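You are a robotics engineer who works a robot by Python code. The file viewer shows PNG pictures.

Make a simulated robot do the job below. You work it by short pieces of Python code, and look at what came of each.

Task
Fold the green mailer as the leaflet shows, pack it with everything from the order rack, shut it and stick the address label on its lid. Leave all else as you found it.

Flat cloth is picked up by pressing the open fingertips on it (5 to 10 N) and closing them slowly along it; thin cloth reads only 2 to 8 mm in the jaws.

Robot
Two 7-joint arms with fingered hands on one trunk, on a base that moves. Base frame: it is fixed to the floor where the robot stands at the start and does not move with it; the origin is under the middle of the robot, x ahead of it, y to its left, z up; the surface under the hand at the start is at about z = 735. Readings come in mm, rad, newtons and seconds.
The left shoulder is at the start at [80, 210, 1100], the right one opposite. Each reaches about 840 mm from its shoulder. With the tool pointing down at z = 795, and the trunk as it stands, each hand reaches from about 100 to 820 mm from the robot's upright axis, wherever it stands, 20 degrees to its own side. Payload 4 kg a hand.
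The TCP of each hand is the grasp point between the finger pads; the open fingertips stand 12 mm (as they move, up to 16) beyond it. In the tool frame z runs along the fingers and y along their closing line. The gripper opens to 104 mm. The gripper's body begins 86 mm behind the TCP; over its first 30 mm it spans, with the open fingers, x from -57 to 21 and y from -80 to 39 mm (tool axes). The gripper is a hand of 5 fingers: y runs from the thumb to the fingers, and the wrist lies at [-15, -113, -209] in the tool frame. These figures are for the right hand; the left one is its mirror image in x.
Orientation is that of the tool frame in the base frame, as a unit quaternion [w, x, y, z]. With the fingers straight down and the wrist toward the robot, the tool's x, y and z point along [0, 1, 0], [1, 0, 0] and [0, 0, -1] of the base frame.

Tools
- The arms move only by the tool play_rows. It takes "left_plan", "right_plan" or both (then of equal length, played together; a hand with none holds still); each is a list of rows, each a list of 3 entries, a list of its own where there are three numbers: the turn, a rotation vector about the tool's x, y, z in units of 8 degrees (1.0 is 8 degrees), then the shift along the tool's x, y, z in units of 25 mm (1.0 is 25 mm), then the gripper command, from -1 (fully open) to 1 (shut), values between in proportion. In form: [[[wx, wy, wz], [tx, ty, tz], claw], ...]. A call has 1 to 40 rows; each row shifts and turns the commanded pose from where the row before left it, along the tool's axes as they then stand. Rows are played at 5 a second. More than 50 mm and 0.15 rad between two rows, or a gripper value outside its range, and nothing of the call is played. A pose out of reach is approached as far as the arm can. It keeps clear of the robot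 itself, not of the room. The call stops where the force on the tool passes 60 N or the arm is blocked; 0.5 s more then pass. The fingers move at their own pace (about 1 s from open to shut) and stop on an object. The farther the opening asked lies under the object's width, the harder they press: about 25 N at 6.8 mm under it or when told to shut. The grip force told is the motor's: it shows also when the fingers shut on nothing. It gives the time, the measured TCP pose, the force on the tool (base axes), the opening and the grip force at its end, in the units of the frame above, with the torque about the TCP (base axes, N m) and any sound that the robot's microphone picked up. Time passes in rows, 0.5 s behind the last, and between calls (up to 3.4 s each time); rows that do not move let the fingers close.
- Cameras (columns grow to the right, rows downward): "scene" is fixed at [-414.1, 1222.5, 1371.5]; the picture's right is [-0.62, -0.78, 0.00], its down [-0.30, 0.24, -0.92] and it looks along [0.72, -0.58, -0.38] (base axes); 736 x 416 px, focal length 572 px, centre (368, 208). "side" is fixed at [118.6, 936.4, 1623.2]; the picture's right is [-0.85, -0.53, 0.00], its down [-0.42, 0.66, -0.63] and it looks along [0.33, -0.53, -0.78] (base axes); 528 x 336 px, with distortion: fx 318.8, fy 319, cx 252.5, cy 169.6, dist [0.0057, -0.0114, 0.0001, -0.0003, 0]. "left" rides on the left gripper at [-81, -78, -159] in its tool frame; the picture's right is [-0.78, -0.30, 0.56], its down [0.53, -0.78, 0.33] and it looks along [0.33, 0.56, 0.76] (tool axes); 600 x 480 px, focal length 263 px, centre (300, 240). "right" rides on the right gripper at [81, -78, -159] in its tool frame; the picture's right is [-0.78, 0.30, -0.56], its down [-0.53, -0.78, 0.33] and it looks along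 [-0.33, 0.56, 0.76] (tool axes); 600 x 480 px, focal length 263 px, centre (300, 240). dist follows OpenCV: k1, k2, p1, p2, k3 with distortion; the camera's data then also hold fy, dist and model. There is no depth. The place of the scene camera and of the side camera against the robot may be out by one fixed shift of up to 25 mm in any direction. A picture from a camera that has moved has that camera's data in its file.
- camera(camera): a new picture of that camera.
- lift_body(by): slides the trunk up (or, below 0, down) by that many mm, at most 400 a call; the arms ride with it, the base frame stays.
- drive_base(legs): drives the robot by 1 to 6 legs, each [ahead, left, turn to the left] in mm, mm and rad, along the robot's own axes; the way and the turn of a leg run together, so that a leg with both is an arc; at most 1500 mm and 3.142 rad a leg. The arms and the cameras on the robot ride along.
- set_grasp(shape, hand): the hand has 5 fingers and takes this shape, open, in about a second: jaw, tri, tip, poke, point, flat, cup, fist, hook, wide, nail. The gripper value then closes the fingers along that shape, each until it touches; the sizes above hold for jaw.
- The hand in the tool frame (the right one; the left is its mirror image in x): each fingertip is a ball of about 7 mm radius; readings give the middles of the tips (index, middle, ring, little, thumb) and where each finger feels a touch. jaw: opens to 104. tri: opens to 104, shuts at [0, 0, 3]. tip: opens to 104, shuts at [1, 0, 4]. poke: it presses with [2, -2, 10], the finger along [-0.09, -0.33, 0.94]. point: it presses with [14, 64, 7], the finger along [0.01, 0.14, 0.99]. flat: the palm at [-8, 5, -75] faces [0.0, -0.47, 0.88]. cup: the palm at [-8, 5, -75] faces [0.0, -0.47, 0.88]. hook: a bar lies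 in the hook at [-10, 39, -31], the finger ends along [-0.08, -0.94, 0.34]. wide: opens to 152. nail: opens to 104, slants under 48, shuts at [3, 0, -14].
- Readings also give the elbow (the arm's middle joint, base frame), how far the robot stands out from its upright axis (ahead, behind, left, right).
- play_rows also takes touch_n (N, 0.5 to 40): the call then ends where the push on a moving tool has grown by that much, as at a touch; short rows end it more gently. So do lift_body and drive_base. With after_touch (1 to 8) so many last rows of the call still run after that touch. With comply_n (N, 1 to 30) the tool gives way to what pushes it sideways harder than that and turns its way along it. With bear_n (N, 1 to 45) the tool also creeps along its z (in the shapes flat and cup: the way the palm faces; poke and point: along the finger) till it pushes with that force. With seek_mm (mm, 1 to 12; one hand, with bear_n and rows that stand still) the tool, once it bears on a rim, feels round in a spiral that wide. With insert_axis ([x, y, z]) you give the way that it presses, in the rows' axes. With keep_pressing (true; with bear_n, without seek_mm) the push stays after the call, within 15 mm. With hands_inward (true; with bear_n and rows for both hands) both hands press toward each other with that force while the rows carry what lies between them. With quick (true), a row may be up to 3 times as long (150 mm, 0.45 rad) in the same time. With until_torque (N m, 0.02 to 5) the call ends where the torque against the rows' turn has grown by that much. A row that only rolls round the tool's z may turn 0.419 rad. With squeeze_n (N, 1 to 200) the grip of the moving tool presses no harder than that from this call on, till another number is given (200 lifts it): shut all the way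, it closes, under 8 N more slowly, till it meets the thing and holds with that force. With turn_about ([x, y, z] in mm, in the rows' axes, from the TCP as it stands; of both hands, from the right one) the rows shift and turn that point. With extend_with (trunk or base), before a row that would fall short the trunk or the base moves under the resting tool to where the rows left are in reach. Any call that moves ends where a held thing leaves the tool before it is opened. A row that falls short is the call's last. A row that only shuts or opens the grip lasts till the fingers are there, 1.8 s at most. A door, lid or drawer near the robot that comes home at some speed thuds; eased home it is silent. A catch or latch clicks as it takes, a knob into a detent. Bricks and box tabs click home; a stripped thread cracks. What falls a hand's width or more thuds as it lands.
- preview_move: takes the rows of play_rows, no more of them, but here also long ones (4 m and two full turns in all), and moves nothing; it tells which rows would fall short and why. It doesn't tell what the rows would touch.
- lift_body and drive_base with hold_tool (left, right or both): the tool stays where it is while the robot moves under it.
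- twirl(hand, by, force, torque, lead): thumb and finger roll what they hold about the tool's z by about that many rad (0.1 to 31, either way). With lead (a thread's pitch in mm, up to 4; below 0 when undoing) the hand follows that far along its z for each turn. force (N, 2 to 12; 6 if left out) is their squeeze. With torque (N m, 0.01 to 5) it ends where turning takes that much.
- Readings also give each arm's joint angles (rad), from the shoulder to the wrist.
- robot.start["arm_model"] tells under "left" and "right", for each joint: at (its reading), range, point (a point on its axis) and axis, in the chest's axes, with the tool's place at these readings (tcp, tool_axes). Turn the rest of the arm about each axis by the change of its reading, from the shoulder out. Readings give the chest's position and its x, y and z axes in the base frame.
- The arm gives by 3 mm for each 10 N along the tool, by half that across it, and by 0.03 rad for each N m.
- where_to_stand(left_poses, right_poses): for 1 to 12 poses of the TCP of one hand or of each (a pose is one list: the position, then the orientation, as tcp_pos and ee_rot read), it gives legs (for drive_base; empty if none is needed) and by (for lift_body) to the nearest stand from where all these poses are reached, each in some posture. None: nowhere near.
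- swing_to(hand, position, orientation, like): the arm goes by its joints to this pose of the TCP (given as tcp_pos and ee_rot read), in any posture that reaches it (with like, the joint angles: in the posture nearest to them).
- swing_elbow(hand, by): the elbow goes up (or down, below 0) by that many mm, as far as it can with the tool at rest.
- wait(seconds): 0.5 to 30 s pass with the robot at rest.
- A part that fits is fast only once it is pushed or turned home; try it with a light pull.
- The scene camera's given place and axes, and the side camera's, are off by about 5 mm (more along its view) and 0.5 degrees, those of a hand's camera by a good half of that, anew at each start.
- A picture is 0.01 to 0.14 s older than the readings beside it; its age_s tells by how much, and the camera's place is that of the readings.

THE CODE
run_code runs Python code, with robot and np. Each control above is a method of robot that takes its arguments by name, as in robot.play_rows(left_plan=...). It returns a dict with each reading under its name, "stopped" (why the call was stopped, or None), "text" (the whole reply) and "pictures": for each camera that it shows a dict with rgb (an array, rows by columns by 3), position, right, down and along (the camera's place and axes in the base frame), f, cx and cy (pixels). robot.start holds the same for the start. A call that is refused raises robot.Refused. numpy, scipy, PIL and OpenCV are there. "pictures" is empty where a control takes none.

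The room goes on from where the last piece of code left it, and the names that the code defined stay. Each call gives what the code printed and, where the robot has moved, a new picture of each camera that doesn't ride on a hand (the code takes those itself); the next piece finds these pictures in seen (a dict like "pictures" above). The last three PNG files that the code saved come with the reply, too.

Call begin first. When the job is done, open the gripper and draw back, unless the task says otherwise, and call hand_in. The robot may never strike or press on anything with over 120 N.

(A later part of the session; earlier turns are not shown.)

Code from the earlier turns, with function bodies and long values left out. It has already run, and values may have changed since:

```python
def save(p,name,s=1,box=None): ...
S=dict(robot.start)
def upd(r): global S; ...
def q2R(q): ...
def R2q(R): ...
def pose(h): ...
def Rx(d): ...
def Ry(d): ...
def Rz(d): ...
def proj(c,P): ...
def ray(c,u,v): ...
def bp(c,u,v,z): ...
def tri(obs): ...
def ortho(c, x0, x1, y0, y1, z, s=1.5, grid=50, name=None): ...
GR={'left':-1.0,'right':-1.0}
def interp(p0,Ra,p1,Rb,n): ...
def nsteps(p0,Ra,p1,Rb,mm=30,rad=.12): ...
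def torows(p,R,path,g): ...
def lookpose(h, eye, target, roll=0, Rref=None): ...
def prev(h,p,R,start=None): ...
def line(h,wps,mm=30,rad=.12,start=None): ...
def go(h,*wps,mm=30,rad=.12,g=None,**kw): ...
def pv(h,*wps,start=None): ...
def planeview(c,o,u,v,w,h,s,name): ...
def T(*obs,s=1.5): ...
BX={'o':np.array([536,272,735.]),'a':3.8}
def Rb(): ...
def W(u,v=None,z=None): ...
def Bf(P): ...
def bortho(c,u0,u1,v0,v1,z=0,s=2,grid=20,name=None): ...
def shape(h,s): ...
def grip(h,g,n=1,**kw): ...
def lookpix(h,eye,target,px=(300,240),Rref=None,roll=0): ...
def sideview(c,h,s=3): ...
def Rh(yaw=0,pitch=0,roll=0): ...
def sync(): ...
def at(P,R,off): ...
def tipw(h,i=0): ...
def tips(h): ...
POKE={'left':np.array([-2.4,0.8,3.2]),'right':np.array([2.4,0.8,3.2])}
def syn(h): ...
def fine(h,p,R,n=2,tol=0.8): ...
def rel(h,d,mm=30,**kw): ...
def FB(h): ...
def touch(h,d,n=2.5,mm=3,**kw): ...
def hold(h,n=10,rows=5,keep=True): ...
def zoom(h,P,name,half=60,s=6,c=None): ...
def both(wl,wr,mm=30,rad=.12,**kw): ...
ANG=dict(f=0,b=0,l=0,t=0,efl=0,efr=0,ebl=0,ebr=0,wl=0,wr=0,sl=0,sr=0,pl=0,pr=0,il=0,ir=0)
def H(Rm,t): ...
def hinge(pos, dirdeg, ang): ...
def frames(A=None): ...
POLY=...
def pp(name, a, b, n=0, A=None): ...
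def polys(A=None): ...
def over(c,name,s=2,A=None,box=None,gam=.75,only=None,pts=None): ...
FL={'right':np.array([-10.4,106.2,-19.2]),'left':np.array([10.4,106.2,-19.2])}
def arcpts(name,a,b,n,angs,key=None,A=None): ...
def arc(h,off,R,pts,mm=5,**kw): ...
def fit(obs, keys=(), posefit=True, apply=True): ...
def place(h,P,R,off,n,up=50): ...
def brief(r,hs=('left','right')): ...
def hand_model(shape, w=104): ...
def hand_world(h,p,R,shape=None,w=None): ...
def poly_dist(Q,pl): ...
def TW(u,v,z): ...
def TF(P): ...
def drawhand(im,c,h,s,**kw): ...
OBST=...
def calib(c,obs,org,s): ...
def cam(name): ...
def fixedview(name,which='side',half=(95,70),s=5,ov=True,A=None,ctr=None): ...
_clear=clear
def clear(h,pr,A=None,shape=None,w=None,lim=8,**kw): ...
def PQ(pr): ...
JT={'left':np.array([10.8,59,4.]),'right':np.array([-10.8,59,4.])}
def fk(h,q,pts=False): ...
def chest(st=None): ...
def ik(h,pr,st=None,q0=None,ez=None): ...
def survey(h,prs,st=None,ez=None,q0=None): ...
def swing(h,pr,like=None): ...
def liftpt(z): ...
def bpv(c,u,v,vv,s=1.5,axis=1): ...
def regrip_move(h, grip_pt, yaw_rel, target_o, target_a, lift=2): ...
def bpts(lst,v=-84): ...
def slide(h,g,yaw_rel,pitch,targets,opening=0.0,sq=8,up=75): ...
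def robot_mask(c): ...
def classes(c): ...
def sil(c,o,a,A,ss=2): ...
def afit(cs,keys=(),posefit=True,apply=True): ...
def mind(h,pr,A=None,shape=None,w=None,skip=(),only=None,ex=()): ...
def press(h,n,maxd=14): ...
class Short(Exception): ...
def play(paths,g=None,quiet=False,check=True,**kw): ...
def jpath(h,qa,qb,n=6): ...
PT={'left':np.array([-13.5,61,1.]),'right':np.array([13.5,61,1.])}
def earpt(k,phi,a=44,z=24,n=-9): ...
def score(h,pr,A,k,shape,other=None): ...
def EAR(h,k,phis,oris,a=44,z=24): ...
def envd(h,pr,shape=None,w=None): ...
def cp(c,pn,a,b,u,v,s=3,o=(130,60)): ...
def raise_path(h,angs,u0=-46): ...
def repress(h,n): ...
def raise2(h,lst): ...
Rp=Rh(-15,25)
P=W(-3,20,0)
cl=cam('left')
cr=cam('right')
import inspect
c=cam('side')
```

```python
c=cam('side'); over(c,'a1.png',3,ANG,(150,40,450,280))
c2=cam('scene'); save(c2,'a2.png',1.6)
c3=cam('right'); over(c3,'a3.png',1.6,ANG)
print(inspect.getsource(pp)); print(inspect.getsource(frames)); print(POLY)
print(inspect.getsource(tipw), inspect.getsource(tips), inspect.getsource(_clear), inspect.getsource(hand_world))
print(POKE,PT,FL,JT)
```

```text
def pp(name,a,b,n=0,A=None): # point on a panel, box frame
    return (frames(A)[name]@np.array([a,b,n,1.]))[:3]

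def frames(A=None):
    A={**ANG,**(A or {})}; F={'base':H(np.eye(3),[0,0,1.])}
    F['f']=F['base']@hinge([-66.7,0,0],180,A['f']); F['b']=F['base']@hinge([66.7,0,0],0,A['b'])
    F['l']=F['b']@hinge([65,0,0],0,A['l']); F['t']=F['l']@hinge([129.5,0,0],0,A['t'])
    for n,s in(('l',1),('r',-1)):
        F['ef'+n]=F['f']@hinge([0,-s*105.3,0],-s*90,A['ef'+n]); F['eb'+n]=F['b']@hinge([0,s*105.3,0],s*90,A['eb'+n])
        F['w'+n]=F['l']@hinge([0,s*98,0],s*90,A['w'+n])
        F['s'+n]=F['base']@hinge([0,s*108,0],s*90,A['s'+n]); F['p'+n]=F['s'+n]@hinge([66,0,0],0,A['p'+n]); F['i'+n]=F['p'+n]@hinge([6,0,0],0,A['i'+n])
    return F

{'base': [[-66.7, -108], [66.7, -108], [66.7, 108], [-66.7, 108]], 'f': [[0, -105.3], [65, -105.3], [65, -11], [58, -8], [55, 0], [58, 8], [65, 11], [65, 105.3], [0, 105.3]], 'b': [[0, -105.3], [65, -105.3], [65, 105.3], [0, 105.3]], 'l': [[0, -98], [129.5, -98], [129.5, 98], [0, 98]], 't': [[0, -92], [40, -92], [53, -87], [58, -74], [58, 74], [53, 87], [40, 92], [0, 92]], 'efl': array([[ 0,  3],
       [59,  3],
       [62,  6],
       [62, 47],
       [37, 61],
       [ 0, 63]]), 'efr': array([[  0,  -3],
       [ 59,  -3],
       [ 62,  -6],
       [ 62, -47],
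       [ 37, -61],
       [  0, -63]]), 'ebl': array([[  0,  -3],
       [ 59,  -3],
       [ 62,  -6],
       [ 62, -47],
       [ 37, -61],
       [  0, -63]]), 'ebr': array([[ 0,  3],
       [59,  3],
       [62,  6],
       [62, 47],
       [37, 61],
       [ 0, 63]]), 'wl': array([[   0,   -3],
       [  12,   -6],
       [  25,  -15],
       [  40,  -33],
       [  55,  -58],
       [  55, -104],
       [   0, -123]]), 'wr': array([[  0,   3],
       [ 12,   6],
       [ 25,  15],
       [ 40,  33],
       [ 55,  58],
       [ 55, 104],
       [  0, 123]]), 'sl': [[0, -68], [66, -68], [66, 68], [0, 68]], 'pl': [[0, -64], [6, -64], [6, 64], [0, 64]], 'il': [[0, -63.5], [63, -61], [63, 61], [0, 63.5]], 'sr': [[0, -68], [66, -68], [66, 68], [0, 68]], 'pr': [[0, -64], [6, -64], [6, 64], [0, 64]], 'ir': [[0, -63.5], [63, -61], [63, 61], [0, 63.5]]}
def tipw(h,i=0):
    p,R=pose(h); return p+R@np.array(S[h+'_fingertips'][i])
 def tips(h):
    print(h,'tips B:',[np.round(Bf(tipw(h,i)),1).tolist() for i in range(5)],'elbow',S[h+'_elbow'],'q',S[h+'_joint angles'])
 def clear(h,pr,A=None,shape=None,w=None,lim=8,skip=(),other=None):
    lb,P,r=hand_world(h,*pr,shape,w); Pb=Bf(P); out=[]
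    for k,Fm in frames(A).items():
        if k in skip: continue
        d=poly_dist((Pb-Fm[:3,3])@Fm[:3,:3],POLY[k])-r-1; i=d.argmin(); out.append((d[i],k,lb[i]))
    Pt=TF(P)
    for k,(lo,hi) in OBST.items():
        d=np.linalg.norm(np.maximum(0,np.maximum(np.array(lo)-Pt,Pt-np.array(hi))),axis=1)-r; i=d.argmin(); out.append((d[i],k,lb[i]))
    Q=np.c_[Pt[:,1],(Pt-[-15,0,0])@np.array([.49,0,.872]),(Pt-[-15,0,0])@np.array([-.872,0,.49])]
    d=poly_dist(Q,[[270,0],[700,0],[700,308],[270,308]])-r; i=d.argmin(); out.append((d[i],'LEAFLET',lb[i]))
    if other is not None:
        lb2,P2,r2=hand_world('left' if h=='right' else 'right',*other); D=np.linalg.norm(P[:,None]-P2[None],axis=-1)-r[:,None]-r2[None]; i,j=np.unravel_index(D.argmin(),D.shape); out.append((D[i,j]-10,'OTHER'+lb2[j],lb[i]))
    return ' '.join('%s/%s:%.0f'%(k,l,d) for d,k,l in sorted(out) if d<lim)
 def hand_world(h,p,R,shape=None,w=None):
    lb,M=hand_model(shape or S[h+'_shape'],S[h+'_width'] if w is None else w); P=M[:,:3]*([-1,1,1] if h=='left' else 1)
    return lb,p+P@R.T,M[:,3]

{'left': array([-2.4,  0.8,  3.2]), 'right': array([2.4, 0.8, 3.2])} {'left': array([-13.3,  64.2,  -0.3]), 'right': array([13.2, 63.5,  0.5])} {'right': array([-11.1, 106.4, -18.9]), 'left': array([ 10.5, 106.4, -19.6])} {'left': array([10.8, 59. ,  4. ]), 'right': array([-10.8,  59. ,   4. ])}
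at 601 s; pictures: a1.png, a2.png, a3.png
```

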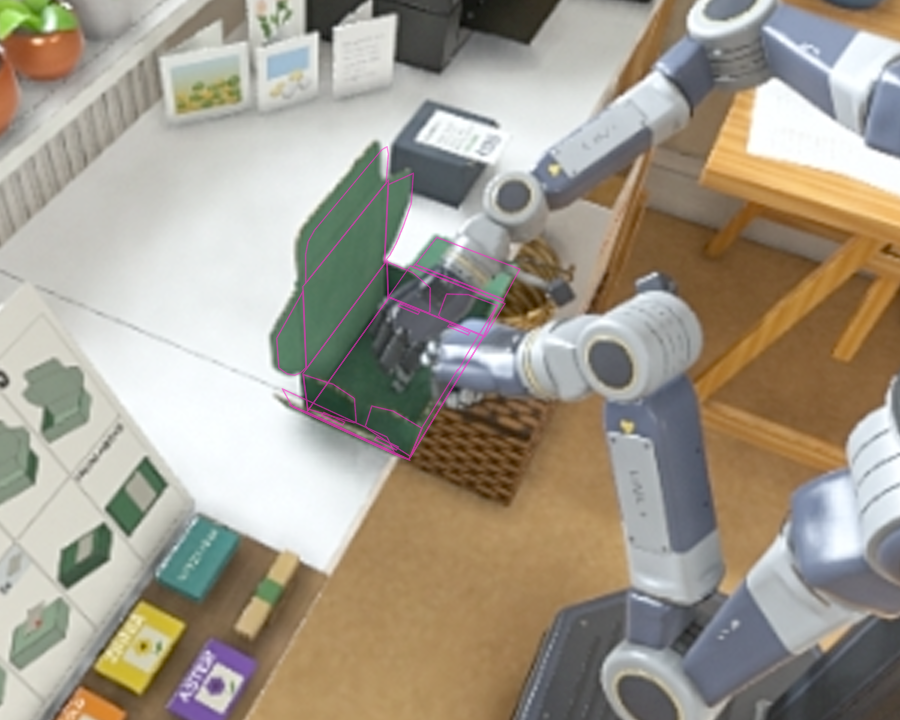

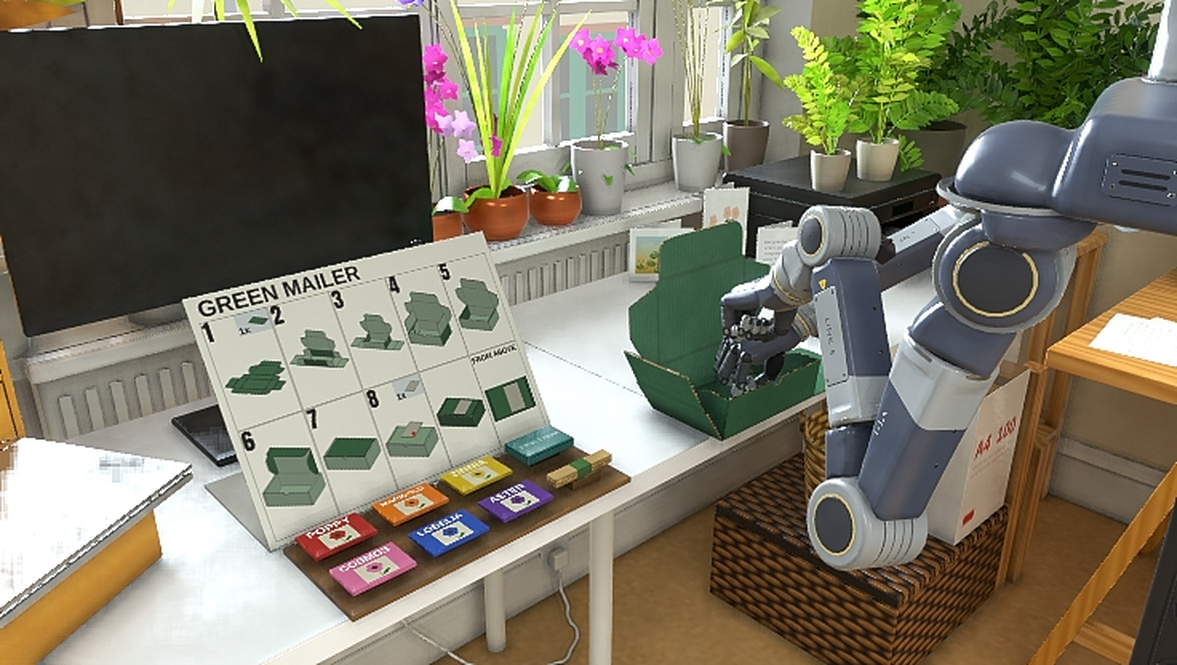

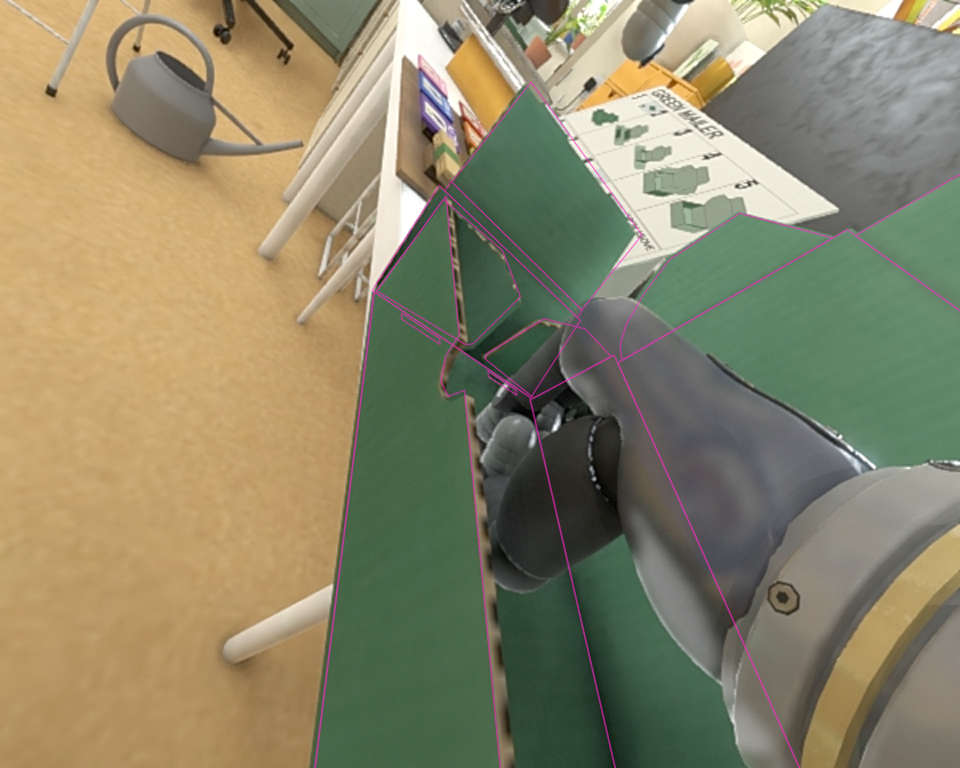

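```python
sync()
rel('right',[0,0,8],mm=4,quiet=True)
rel('right',[0,0,110],mm=20)
tips('right'); tips('left')
c=cam('side'); c2=cam('scene')
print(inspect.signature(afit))
try:
    print(afit([c,c2],['b','l','t']))
except Exception as e: print(e)
over(c,'a1.png',3,ANG,(150,40,450,280)); over(c2,'a2.png',4,ANG,(370,110,580,300))
print(ANG)
hl=at(W([-10,25,9]),Rh(0,0),JT['left'])
print(clear('left',hl,shape='jaw',w=104,lim=20))
for th,pr in zip([0,20,40,60,80,90],raise_path('right',[0,20,40,60,80,90],-52)):
    print(th,np.round(Bf(pr[0])),clear('right',pr,{'sr':th},'flat',lim=12,other=(*hl,'jaw',104)))
```

```text
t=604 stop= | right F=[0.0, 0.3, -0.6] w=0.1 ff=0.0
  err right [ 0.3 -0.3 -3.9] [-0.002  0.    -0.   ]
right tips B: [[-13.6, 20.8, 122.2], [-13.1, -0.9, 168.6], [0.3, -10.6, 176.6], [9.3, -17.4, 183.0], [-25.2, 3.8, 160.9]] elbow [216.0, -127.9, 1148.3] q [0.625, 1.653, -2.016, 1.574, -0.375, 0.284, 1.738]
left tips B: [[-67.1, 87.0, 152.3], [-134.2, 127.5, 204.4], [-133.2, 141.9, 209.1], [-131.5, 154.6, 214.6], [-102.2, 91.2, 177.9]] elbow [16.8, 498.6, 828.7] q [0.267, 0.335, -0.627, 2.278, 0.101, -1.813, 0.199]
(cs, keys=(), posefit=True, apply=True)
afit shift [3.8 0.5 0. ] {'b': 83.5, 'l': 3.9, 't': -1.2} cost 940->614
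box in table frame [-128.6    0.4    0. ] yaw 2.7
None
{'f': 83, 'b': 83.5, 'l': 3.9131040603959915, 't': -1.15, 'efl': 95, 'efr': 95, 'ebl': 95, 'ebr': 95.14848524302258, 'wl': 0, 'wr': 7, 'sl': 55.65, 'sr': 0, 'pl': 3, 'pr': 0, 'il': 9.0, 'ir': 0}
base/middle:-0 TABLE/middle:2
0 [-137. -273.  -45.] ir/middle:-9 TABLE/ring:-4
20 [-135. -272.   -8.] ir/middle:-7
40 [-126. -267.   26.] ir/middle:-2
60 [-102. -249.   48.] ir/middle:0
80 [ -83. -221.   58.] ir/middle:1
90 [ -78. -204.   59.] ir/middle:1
at 604 s; pictures: scene, side, a1.png, a2.png
```

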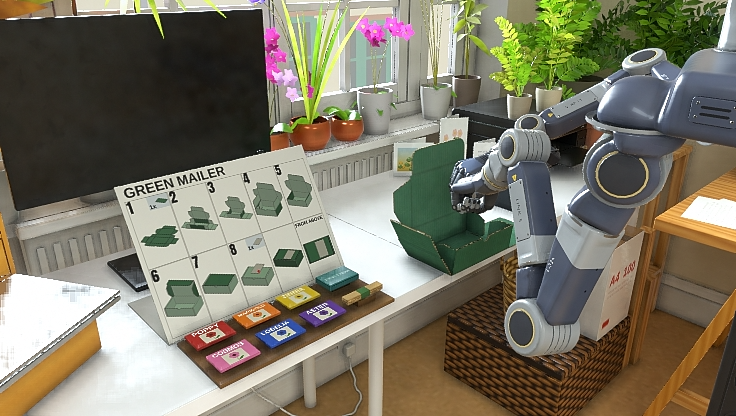

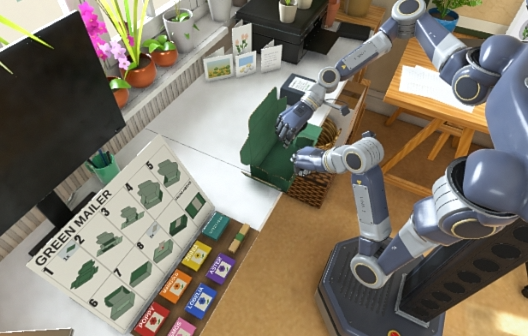

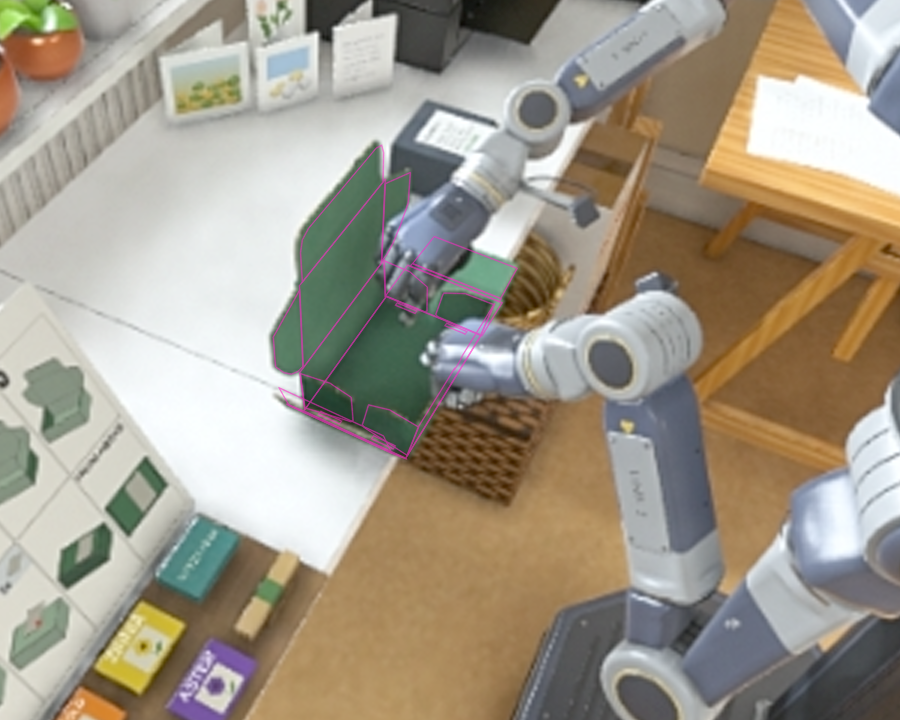

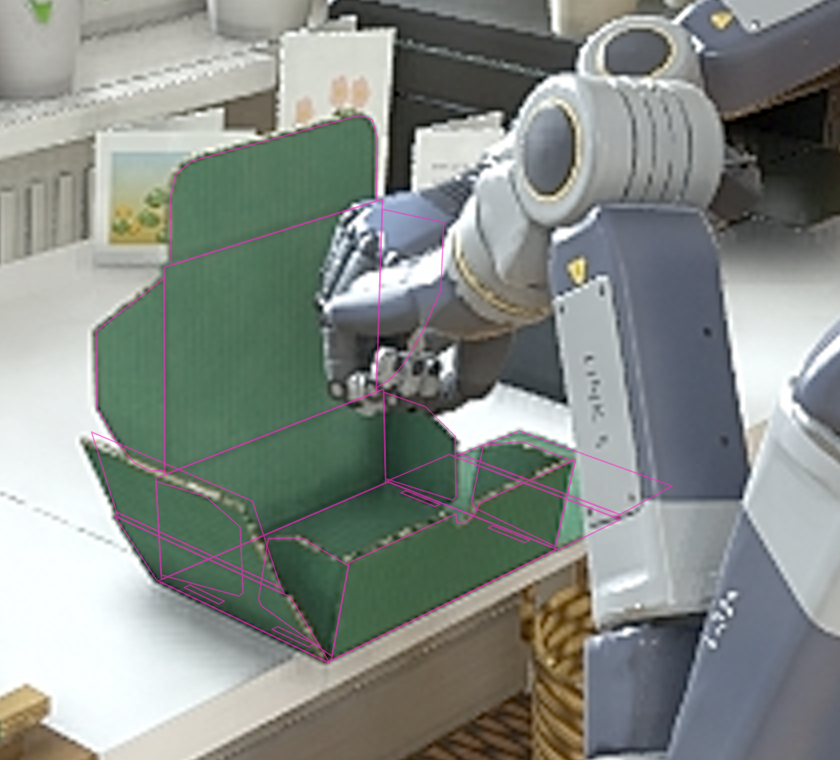

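```python
pr0=raise_path('right',[0],-52)[0]
pre=(pr0[0]+Rb()@np.array([-20,0,130.]),pr0[1])
pv('right',(W([-90,-120,150]),Rh(55,15,-4)),pre)
go('right',(W([-90,-120,150]),Rh(55,15,-4)),pre)
shape('right','flat'); tips('right')
cr=cam('right'); over(cr,'a1.png',1.6,ANG)
```

```text
6 every row is in reach
t=610 stop= | right F=[-0.2, 0.0, 0.4] w=0.1 ff=0.1
  err right [-3.4  1.4 -0.9] [0.003 0.001 0.003]
right tips B: [[-98.9, -205.2, 121.1], [-78.1, -215.7, 117.9], [-72.9, -239.1, 117.5], [-79.1, -276.3, 121.6], [-155.1, -208.6, 138.8]] elbow [-36.3, -3.9, 818.8] q [1.548, 0.19, -0.819, 2.058, -2.159, 1.808, 2.19]
at 610 s; pictures: scene, side, a1.png
```

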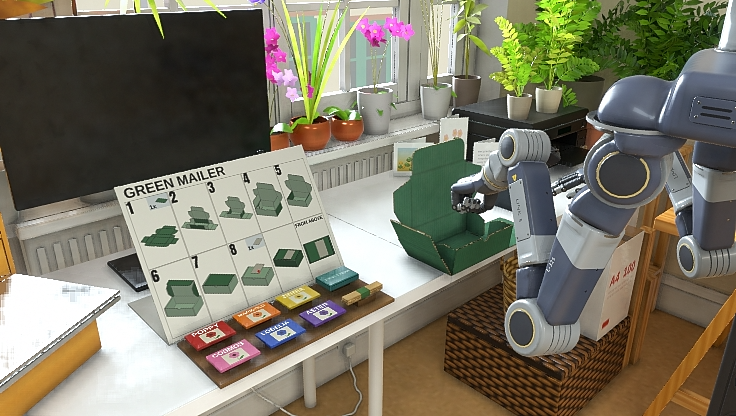

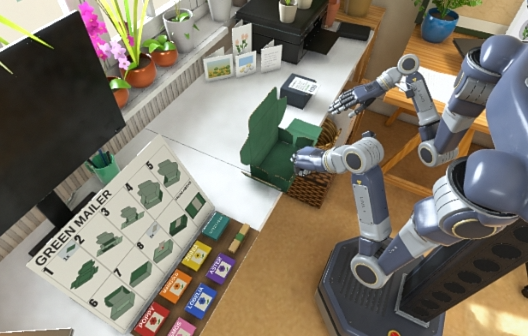

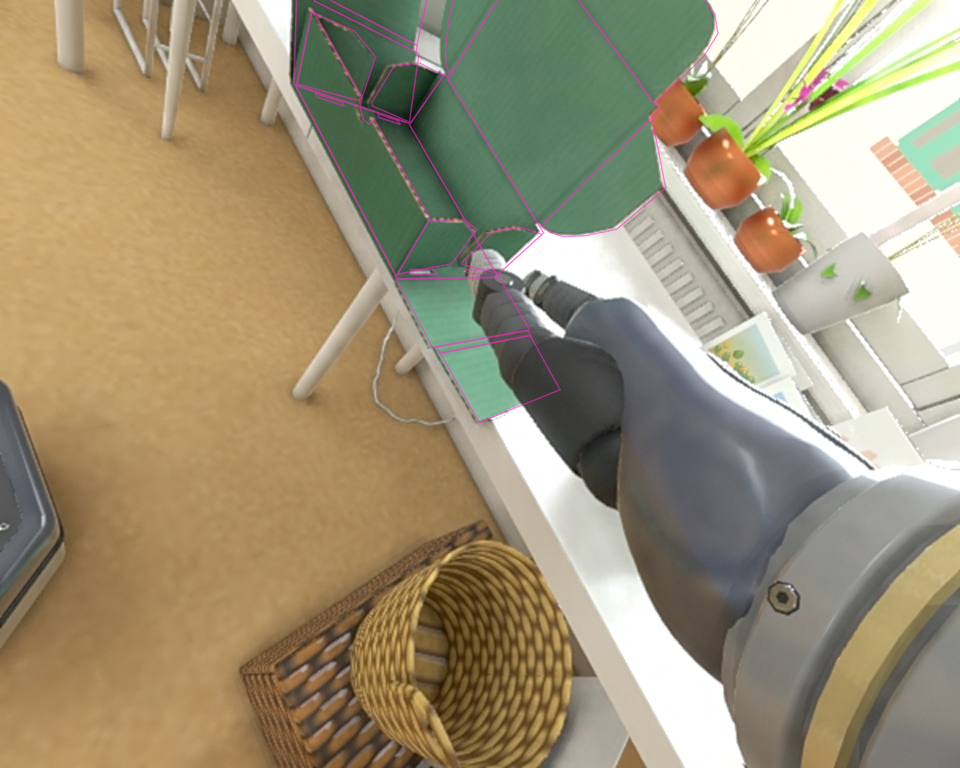

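```python
bortho(cr,-110,30,-330,-60,z=0,s=4,grid=10,name='a1.png')
print(Bf(TW([-176,-215,0])),Bf(TW([-176,0,0])))
c=cam('side'); bortho(c,-110,90,-330,-60,z=0,s=4,grid=10,name='a2.png')
```

```text
Traceback (most recent call last):
  File "code98", line 3, in <module>
    print(Bf(TW([-176,-215,0])),Bf(TW([-176,0,0])))
             ~~^^^^^^^^^^^^^^^
TypeError: TW() missing 2 required positional arguments: 'v' and 'z'
at 610 s; pictures: a1.png
```

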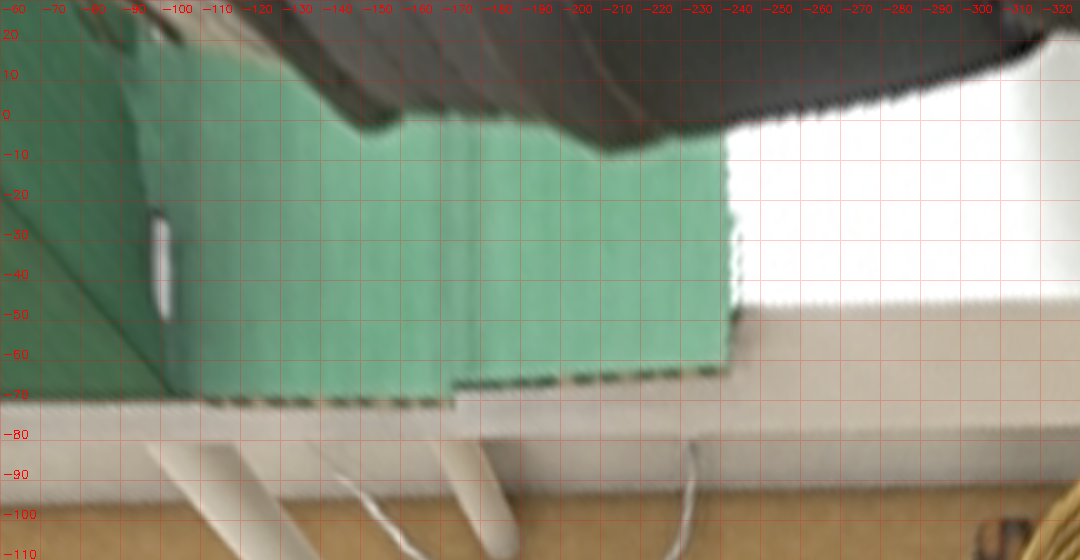

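```python
rel('left',[-30,0,10],quiet=True)
shape('left','jaw')
hl=at(W([-10,25,9]),Rh(0,0),JT['left'])
up=(hl[0]+[0,0,110],hl[1])
pv('left',up,hl)
go('left',up)
go('left',(hl[0]+[0,0,40],hl[1]),quiet=True)
fine('left',hl[0]+[0,0,10],hl[1])
tips('left')
press('left',20); tips('left')
```

```text
5 every row is in reach
t=614 stop= | left F=[-0.6, -0.2, 0.9] w=94.9 ff=0.0
  err left [-2.1  1.5  2.2] [-0.004  0.004 -0.004]
left tips B: [[-11.5, 7.3, 21.8], [-10.9, 25.5, 19.7], [-11.1, 41.2, 24.0], [-13.3, 56.3, 42.8], [-130.0, 13.9, 22.7]] elbow [35.4, 477.5, 828.1] q [-0.042, 0.38, -0.737, 1.709, -0.183, -1.513, 0.733]
t=620 stop=stopped in row 8 (left hand): the force on the tool changed by as much | left F=[0.5, 0.5, 0.4] w=94.9 ff=0.1
  err left [-0.2  0.6  6.7] [0. 0. 0.]
press left [-4.1  0.2 18.2] depth 14.5 [-10.8   7.8  10.5]
left tips B: [[-10.8, 7.8, 10.5], [-10.2, 25.2, 8.7], [-10.5, 41.7, 12.9], [-13.6, 56.7, 31.5], [-129.2, 14.2, 6.1]] elbow [21.0, 478.1, 824.5] q [-0.03, 0.325, -0.75, 1.696, -0.251, -1.424, 0.747]
at 624 s; pictures: scene, side
```

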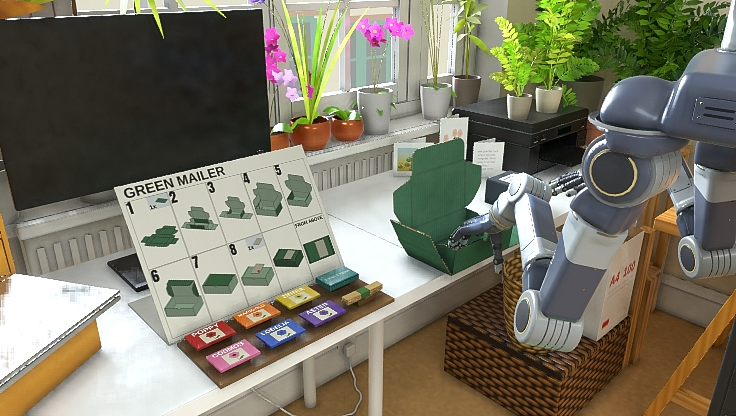

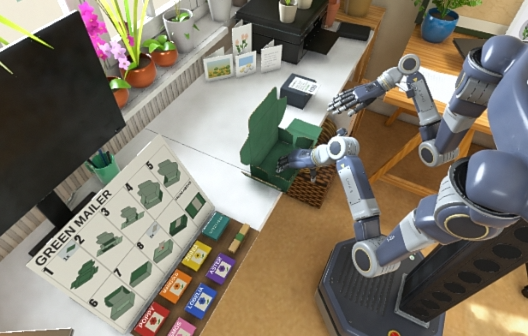

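```python
R20=Rh(20,10)
p1=at(W([-92,-214,40]),R20,FL['right']); p2=at(W([-90,-214,-13]),R20,FL['right']); p3=at(W([-58,-214,-13]),R20,FL['right'])
print(clear('right',p2,lim=15),'|',clear('right',p3,lim=15))
pv('right',p1,p2,p3)
go('right',p1,p2,mm=20)
fine('right',*p2)
r=go('right',p3,mm=4,touch_n=3); tips('right')
cr=cam('right'); over(cr,'a1.png',1.6,ANG)
```

```text
| ir/ring:-1 TABLE/middle:8
4 every row is in reach
t=628 stop= | right F=[0.0, 0.1, 1.1] w=0.1 ff=0.1
  | left_touch: [-, [9.1, 62.9, 11.1], -, -, -]
  err right [-7.4 -0.4 -0.4] [-0.005  0.002  0.   ]
t=632 stop= | right F=[0.2, 0.3, -0.4] w=0.1 ff=0.1
  | left_touch: [-, [8.4, 62.2, 11.5], -, -, -]
  err right [ 1.6 -0.7 -0. ] [-0.002 -0.001  0.003]
right tips B: [[-75.3, -197.8, -11.3], [-56.6, -214.4, -13.4], [-57.9, -237.8, -8.7], [-72.4, -267.2, -0.9], [-126.0, -185.0, 5.8]] elbow [-62.5, 174.2, 847.2] q [1.489, -0.424, -0.613, 1.941, -2.592, 1.344, 1.808]
at 633 s; pictures: scene, side, a1.png
```

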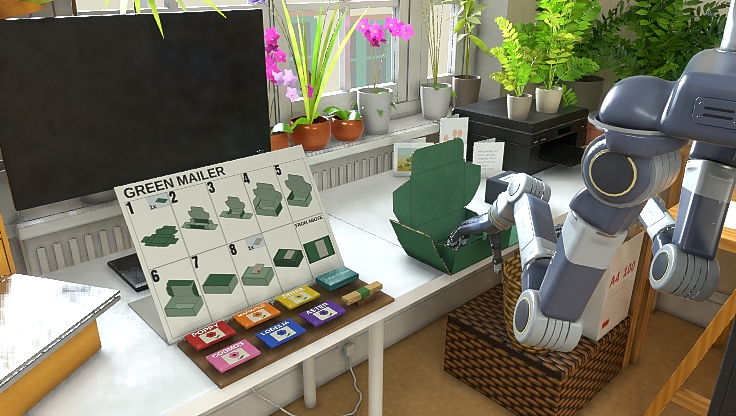

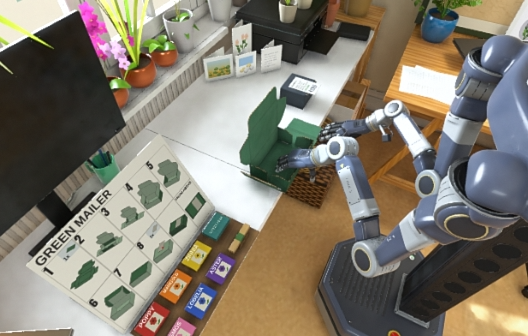

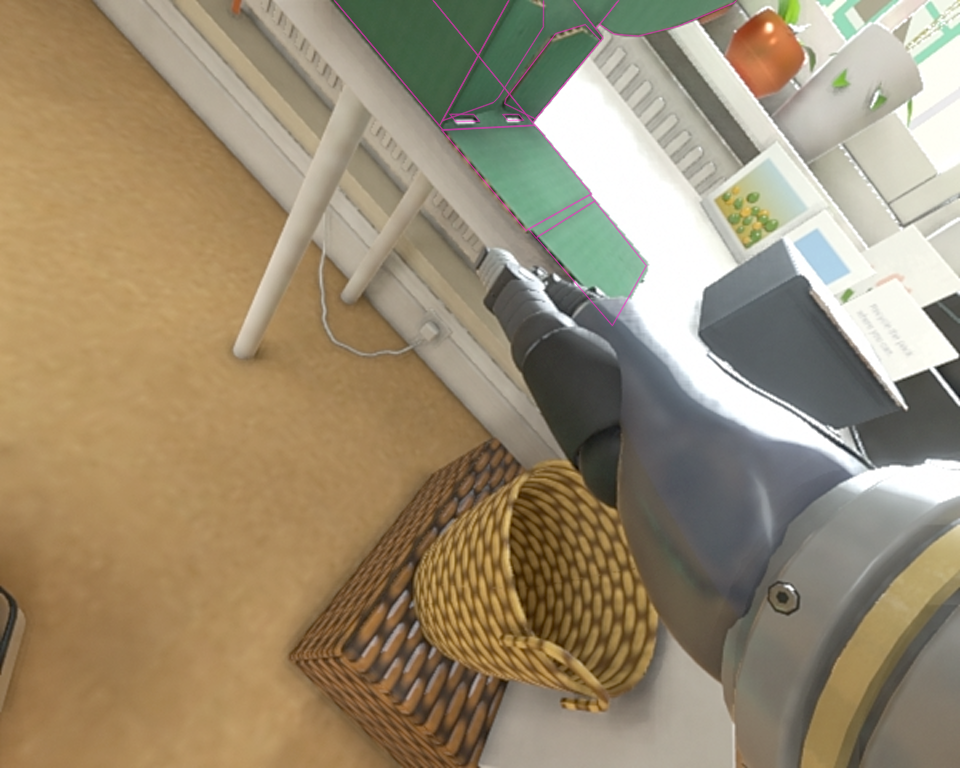

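```python
pts=[([-58,-212,0],20),([-57,-210,12],22),([-53,-210,22],28),([-48,-211,32],36),([-46,-210,40],40)]
path=[at(W(q),Rh(y,10),FL['right']) for q,y in pts]
r=play({'right':line('right',path,mm=4,rad=.05)},touch_n=8); tips('right')
cr=cam('right'); over(cr,'a1.png',1.6,{'sr':18,'pr':5,'ir':5})
```

```text
t=640 stop= | right F=[-2.2, -0.2, -1.3] w=0.1 ff=0.0
  | left_touch: [-, [7.7, 62.3, 10.7], -, -, -]
  | right_touch: [-, [-11.5, 101.4, -34.9], -, -, -]
  err right [-1.1 -1.2 -0.6] [-0.005  0.002 -0.002]
right tips B: [[-69.5, -201.0, 41.6], [-48.9, -211.3, 37.7], [-40.3, -233.6, 43.2], [-44.0, -266.1, 51.2], [-122.1, -206.8, 58.0]] elbow [-40.2, 33.9, 814.4] q [1.429, 0.052, -0.749, 1.843, -2.32, 1.616, 1.957]
at 640 s; pictures: scene, side, a1.png
```

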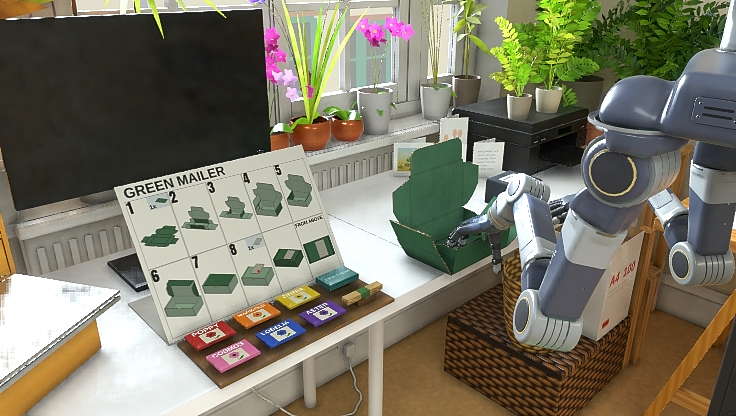

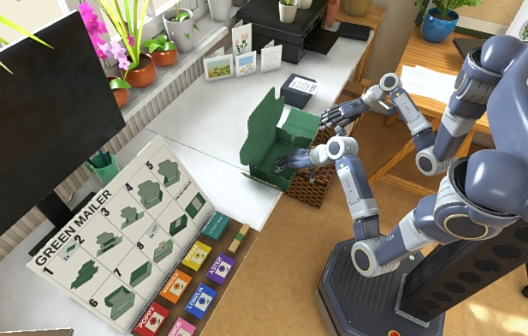

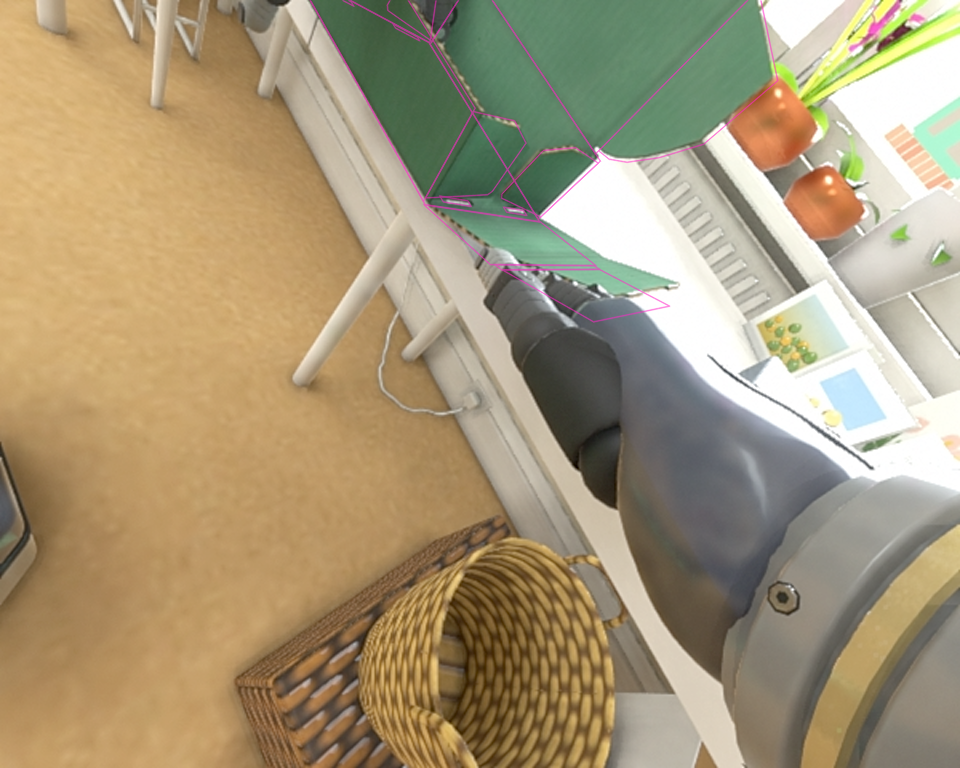

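```python
path=raise_path('right',[30,36,42,50,58,66,74,80])
lp=pose('left')
for th,pr in zip([30,50,80],[path[0],path[3],path[-1]]): print(clear('right',pr,{'sr':th},'flat',lim=12,other=(*lp,'jaw',95)), '|', clear('left',lp,{'sr':th,'pr':10,'ir':15},lim=20))
r=play({'right':line('right',path,mm=5,rad=.05)},touch_n=7); tips('right'); print(FB('left'))
cr=cam('right'); over(cr,'a1.png',1.6,{'sr':72,'pr':8,'ir':12})
c2=cam('scene'); over(c2,'a2.png',4,{'sr':72,'pr':8,'ir':12},(370,110,580,300))
```

```text
ir/middle:-7 | base/middle:0 TABLE/middle:3
ir/index:-0 | base/middle:0 TABLE/middle:3
ir/middle:1 | base/middle:0 TABLE/middle:3
t=648 stop= | right F=[0.2, -0.5, -0.5] w=0.1 ff=0.0
  | left_touch: [-, [8.3, 62.1, 11.2], -, -, -]
  | right_touch: [[16.0, 105.0, -24.5], -, -, -, -]
  err right [-0.3 -0.6  2.5] [ 0.003 -0.002 -0.004]
right tips B: [[-55.1, -134.5, 102.4], [-31.3, -137.6, 94.0], [-13.8, -152.4, 102.7], [-3.5, -183.5, 110.4], [-99.3, -162.6, 117.1]] elbow [25.5, -80.4, 843.3] q [1.119, 0.504, -0.831, 1.658, -1.957, 1.653, 2.059]
[ 2.  -0.1 16.5]
at 648 s; pictures: scene, side, a1.png, a2.png
```

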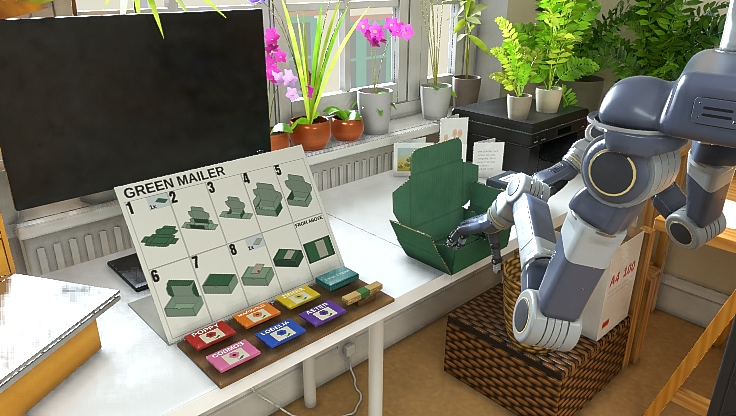

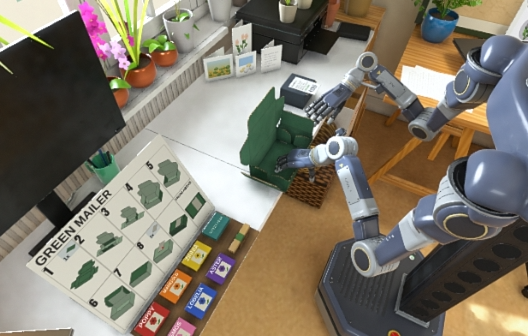

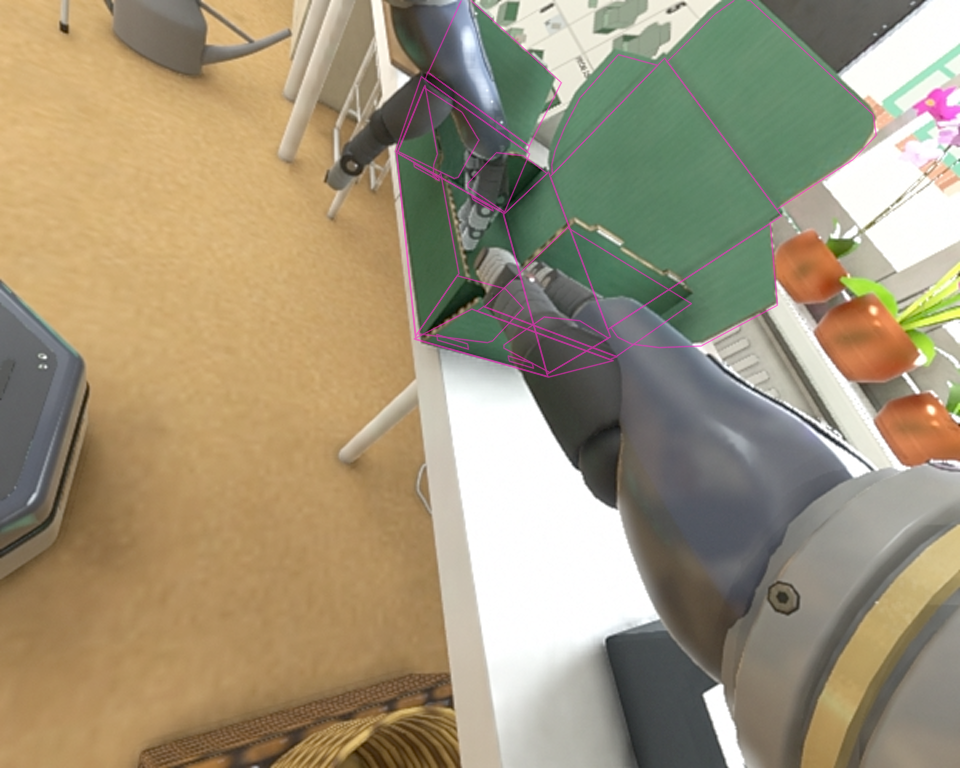

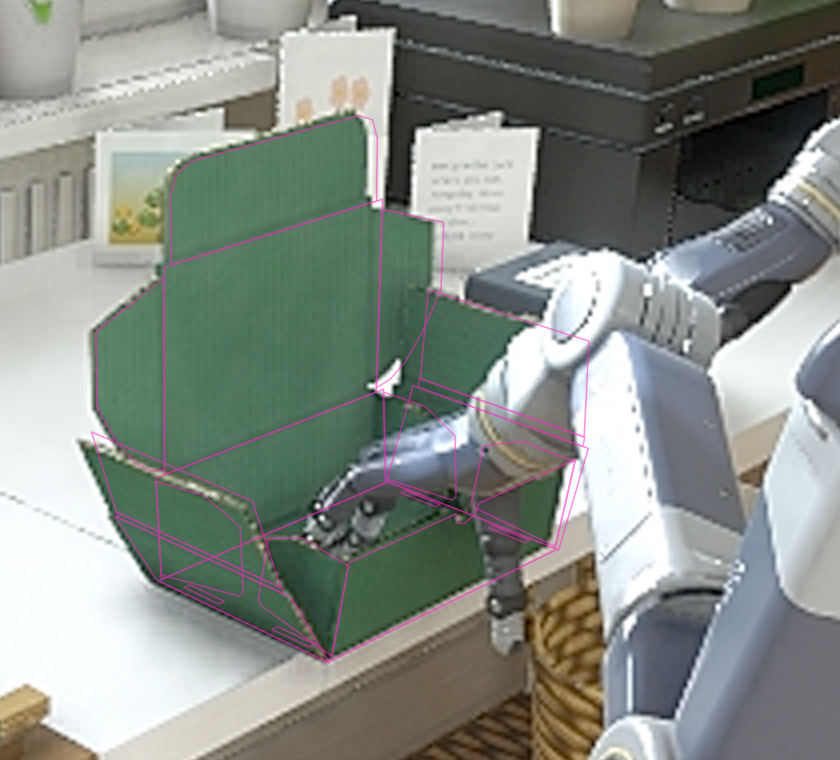

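```python
path=raise2('right',[(84,92,-26),(88,86,-24),(91,82,-22),(94,79,-20)])
r=play({'right':line('right',path,mm=3,rad=.05)},touch_n=5); tips('right'); print(FB('left'))
cr=cam('right'); c2=cam('scene'); c=cam('side'); cl=cam('left')
A={'sr':88,'pr':8,'ir':14}
over(cr,'a1.png',1.6,A); over(c2,'a2.png',4,A,(370,110,580,300)); over(cl,'a3.png',1.6,A)
```

```text
t=653 stop=stopped in row 11 (right hand): the force on the tool changed by as mu | right F=[-1.0, -1.2, 0.6] w=96.0 ff=0.1
  | left_touch: [-, [7.3, 54.6, 13.8], -, -, -]
  | right_touch: [[16.4, 102.1, -23.0], -, -, -, -]
  err right [-0.8 -0.9  1.5] [0.01  0.004 0.003]
right tips B: [[-46.7, -114.1, 85.6], [-21.7, -114.4, 79.6], [-5.4, -130.1, 86.6], [5.2, -161.2, 94.1], [-90.8, -141.0, 101.5]] elbow [28.8, -75.2, 842.3] q [1.072, 0.482, -0.853, 1.628, -1.984, 1.593, 2.059]
[1.9 0.3 3.8]
at 654 s; pictures: scene, side, a1.png, a2.png, a3.png
```

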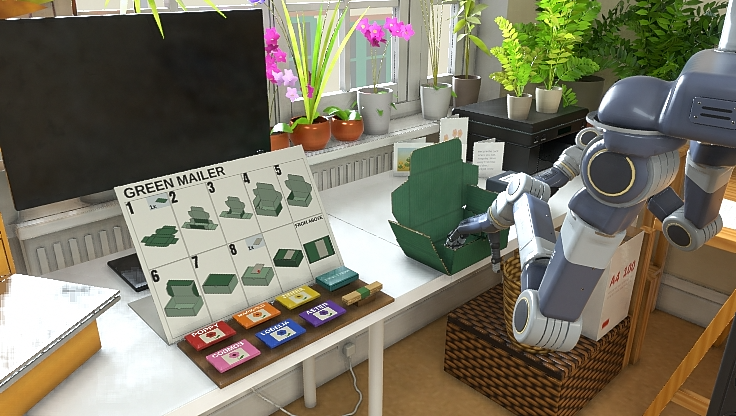

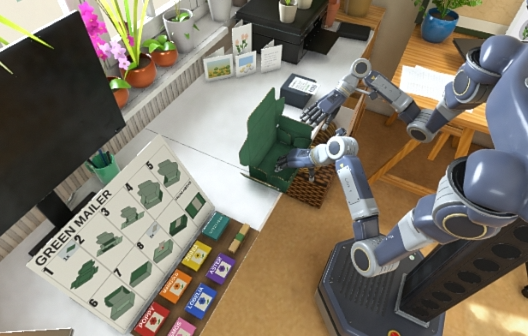

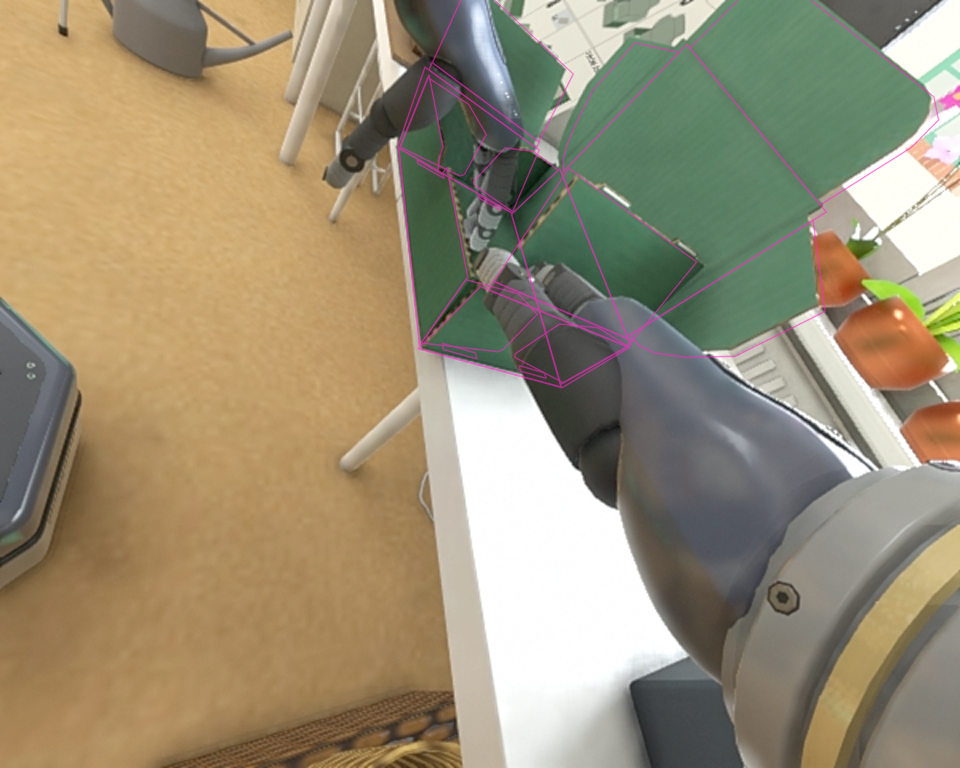

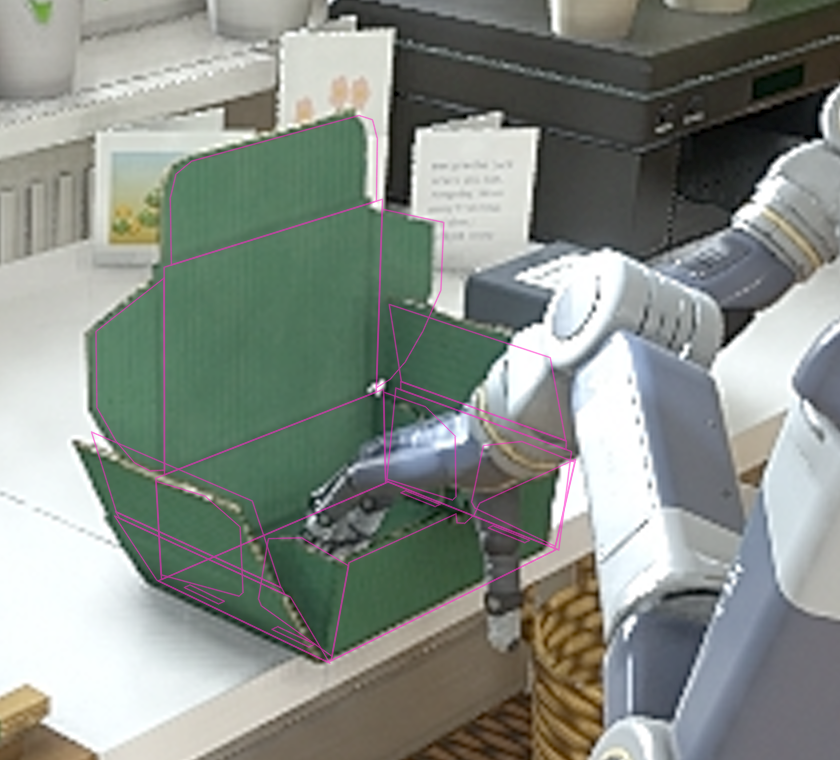

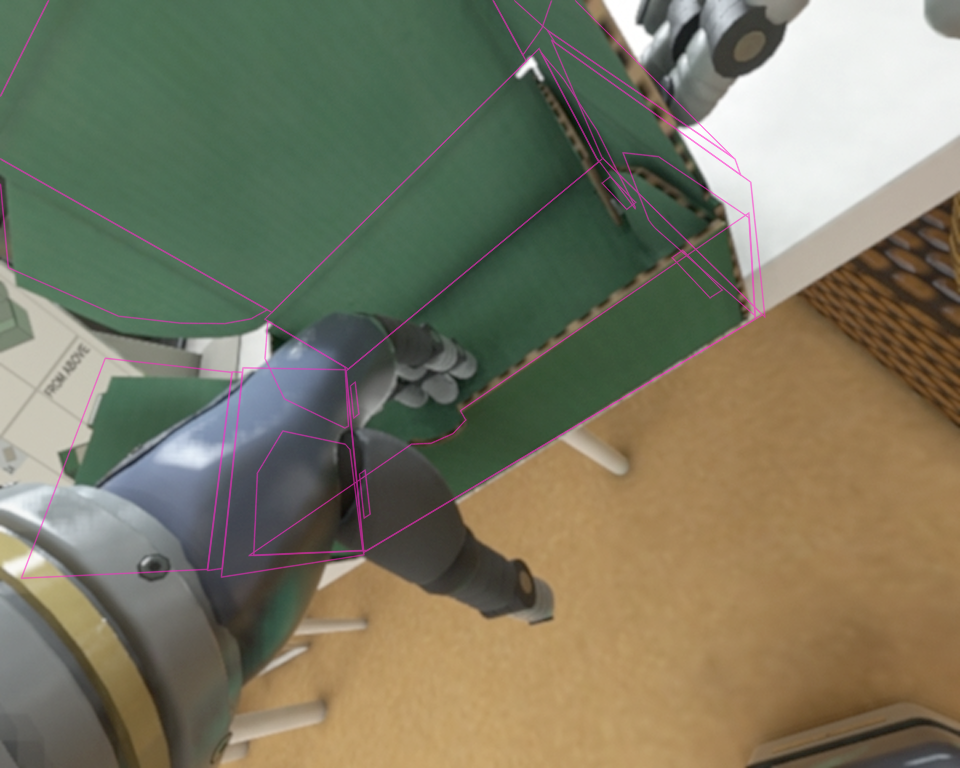

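```python
repress('left',15)
path=raise2('right',[(88,86,-24),(82,92,-26)])+raise_path('right',[74,66,58,50,44])
play({'right':line('right',path,mm=10,rad=.08)},quiet=True)
rel('right',[-25,-25,45],quiet=True); rel('right',[-10,0,40])
cr=cam('right'); c2=cam('scene'); c=cam('side'); cl=cam('left')
ANG.update(sr=54,pr=3,ir=7)
afit([c,c2,cr],['sr','ir','sl','l'])
over(cr,'a1.png',1.6); over(c2,'a2.png',4,None,(370,110,580,300)); over(cl,'a3.png',1.6)
print(OBST)
```

```text
repress left [-4.9  0.8 13. ]
t=666 stop= | right F=[-0.6, -0.5, 0.1] w=95.7 ff=0.1
  | left_touch: [-, [9.6, 62.2, 11.2], -, -, -]
  err right [-1.3 -1.1  0.2] [-0.009 -0.     0.003]
afit shift [3.  7.5 1.2] {'sr': 63.0, 'ir': 5.5, 'sl': 55.0, 'l': 4.6} cost 3766->1753
box in table frame [-125.4    7.9    0. ] yaw 3.8
{'STAND': ([-84, -426, 0], [26, -305, 76]), 'LABEL': ([-116, -405, 70], [0, -325, 78]), 'TABLE': ([-176, -900, -30], [430, 1200, -1]), 'RACK': ([-180, 278, 0], [-20, 720, 40])}
at 666 s; pictures: scene, side, a1.png, a2.png, a3.png
```

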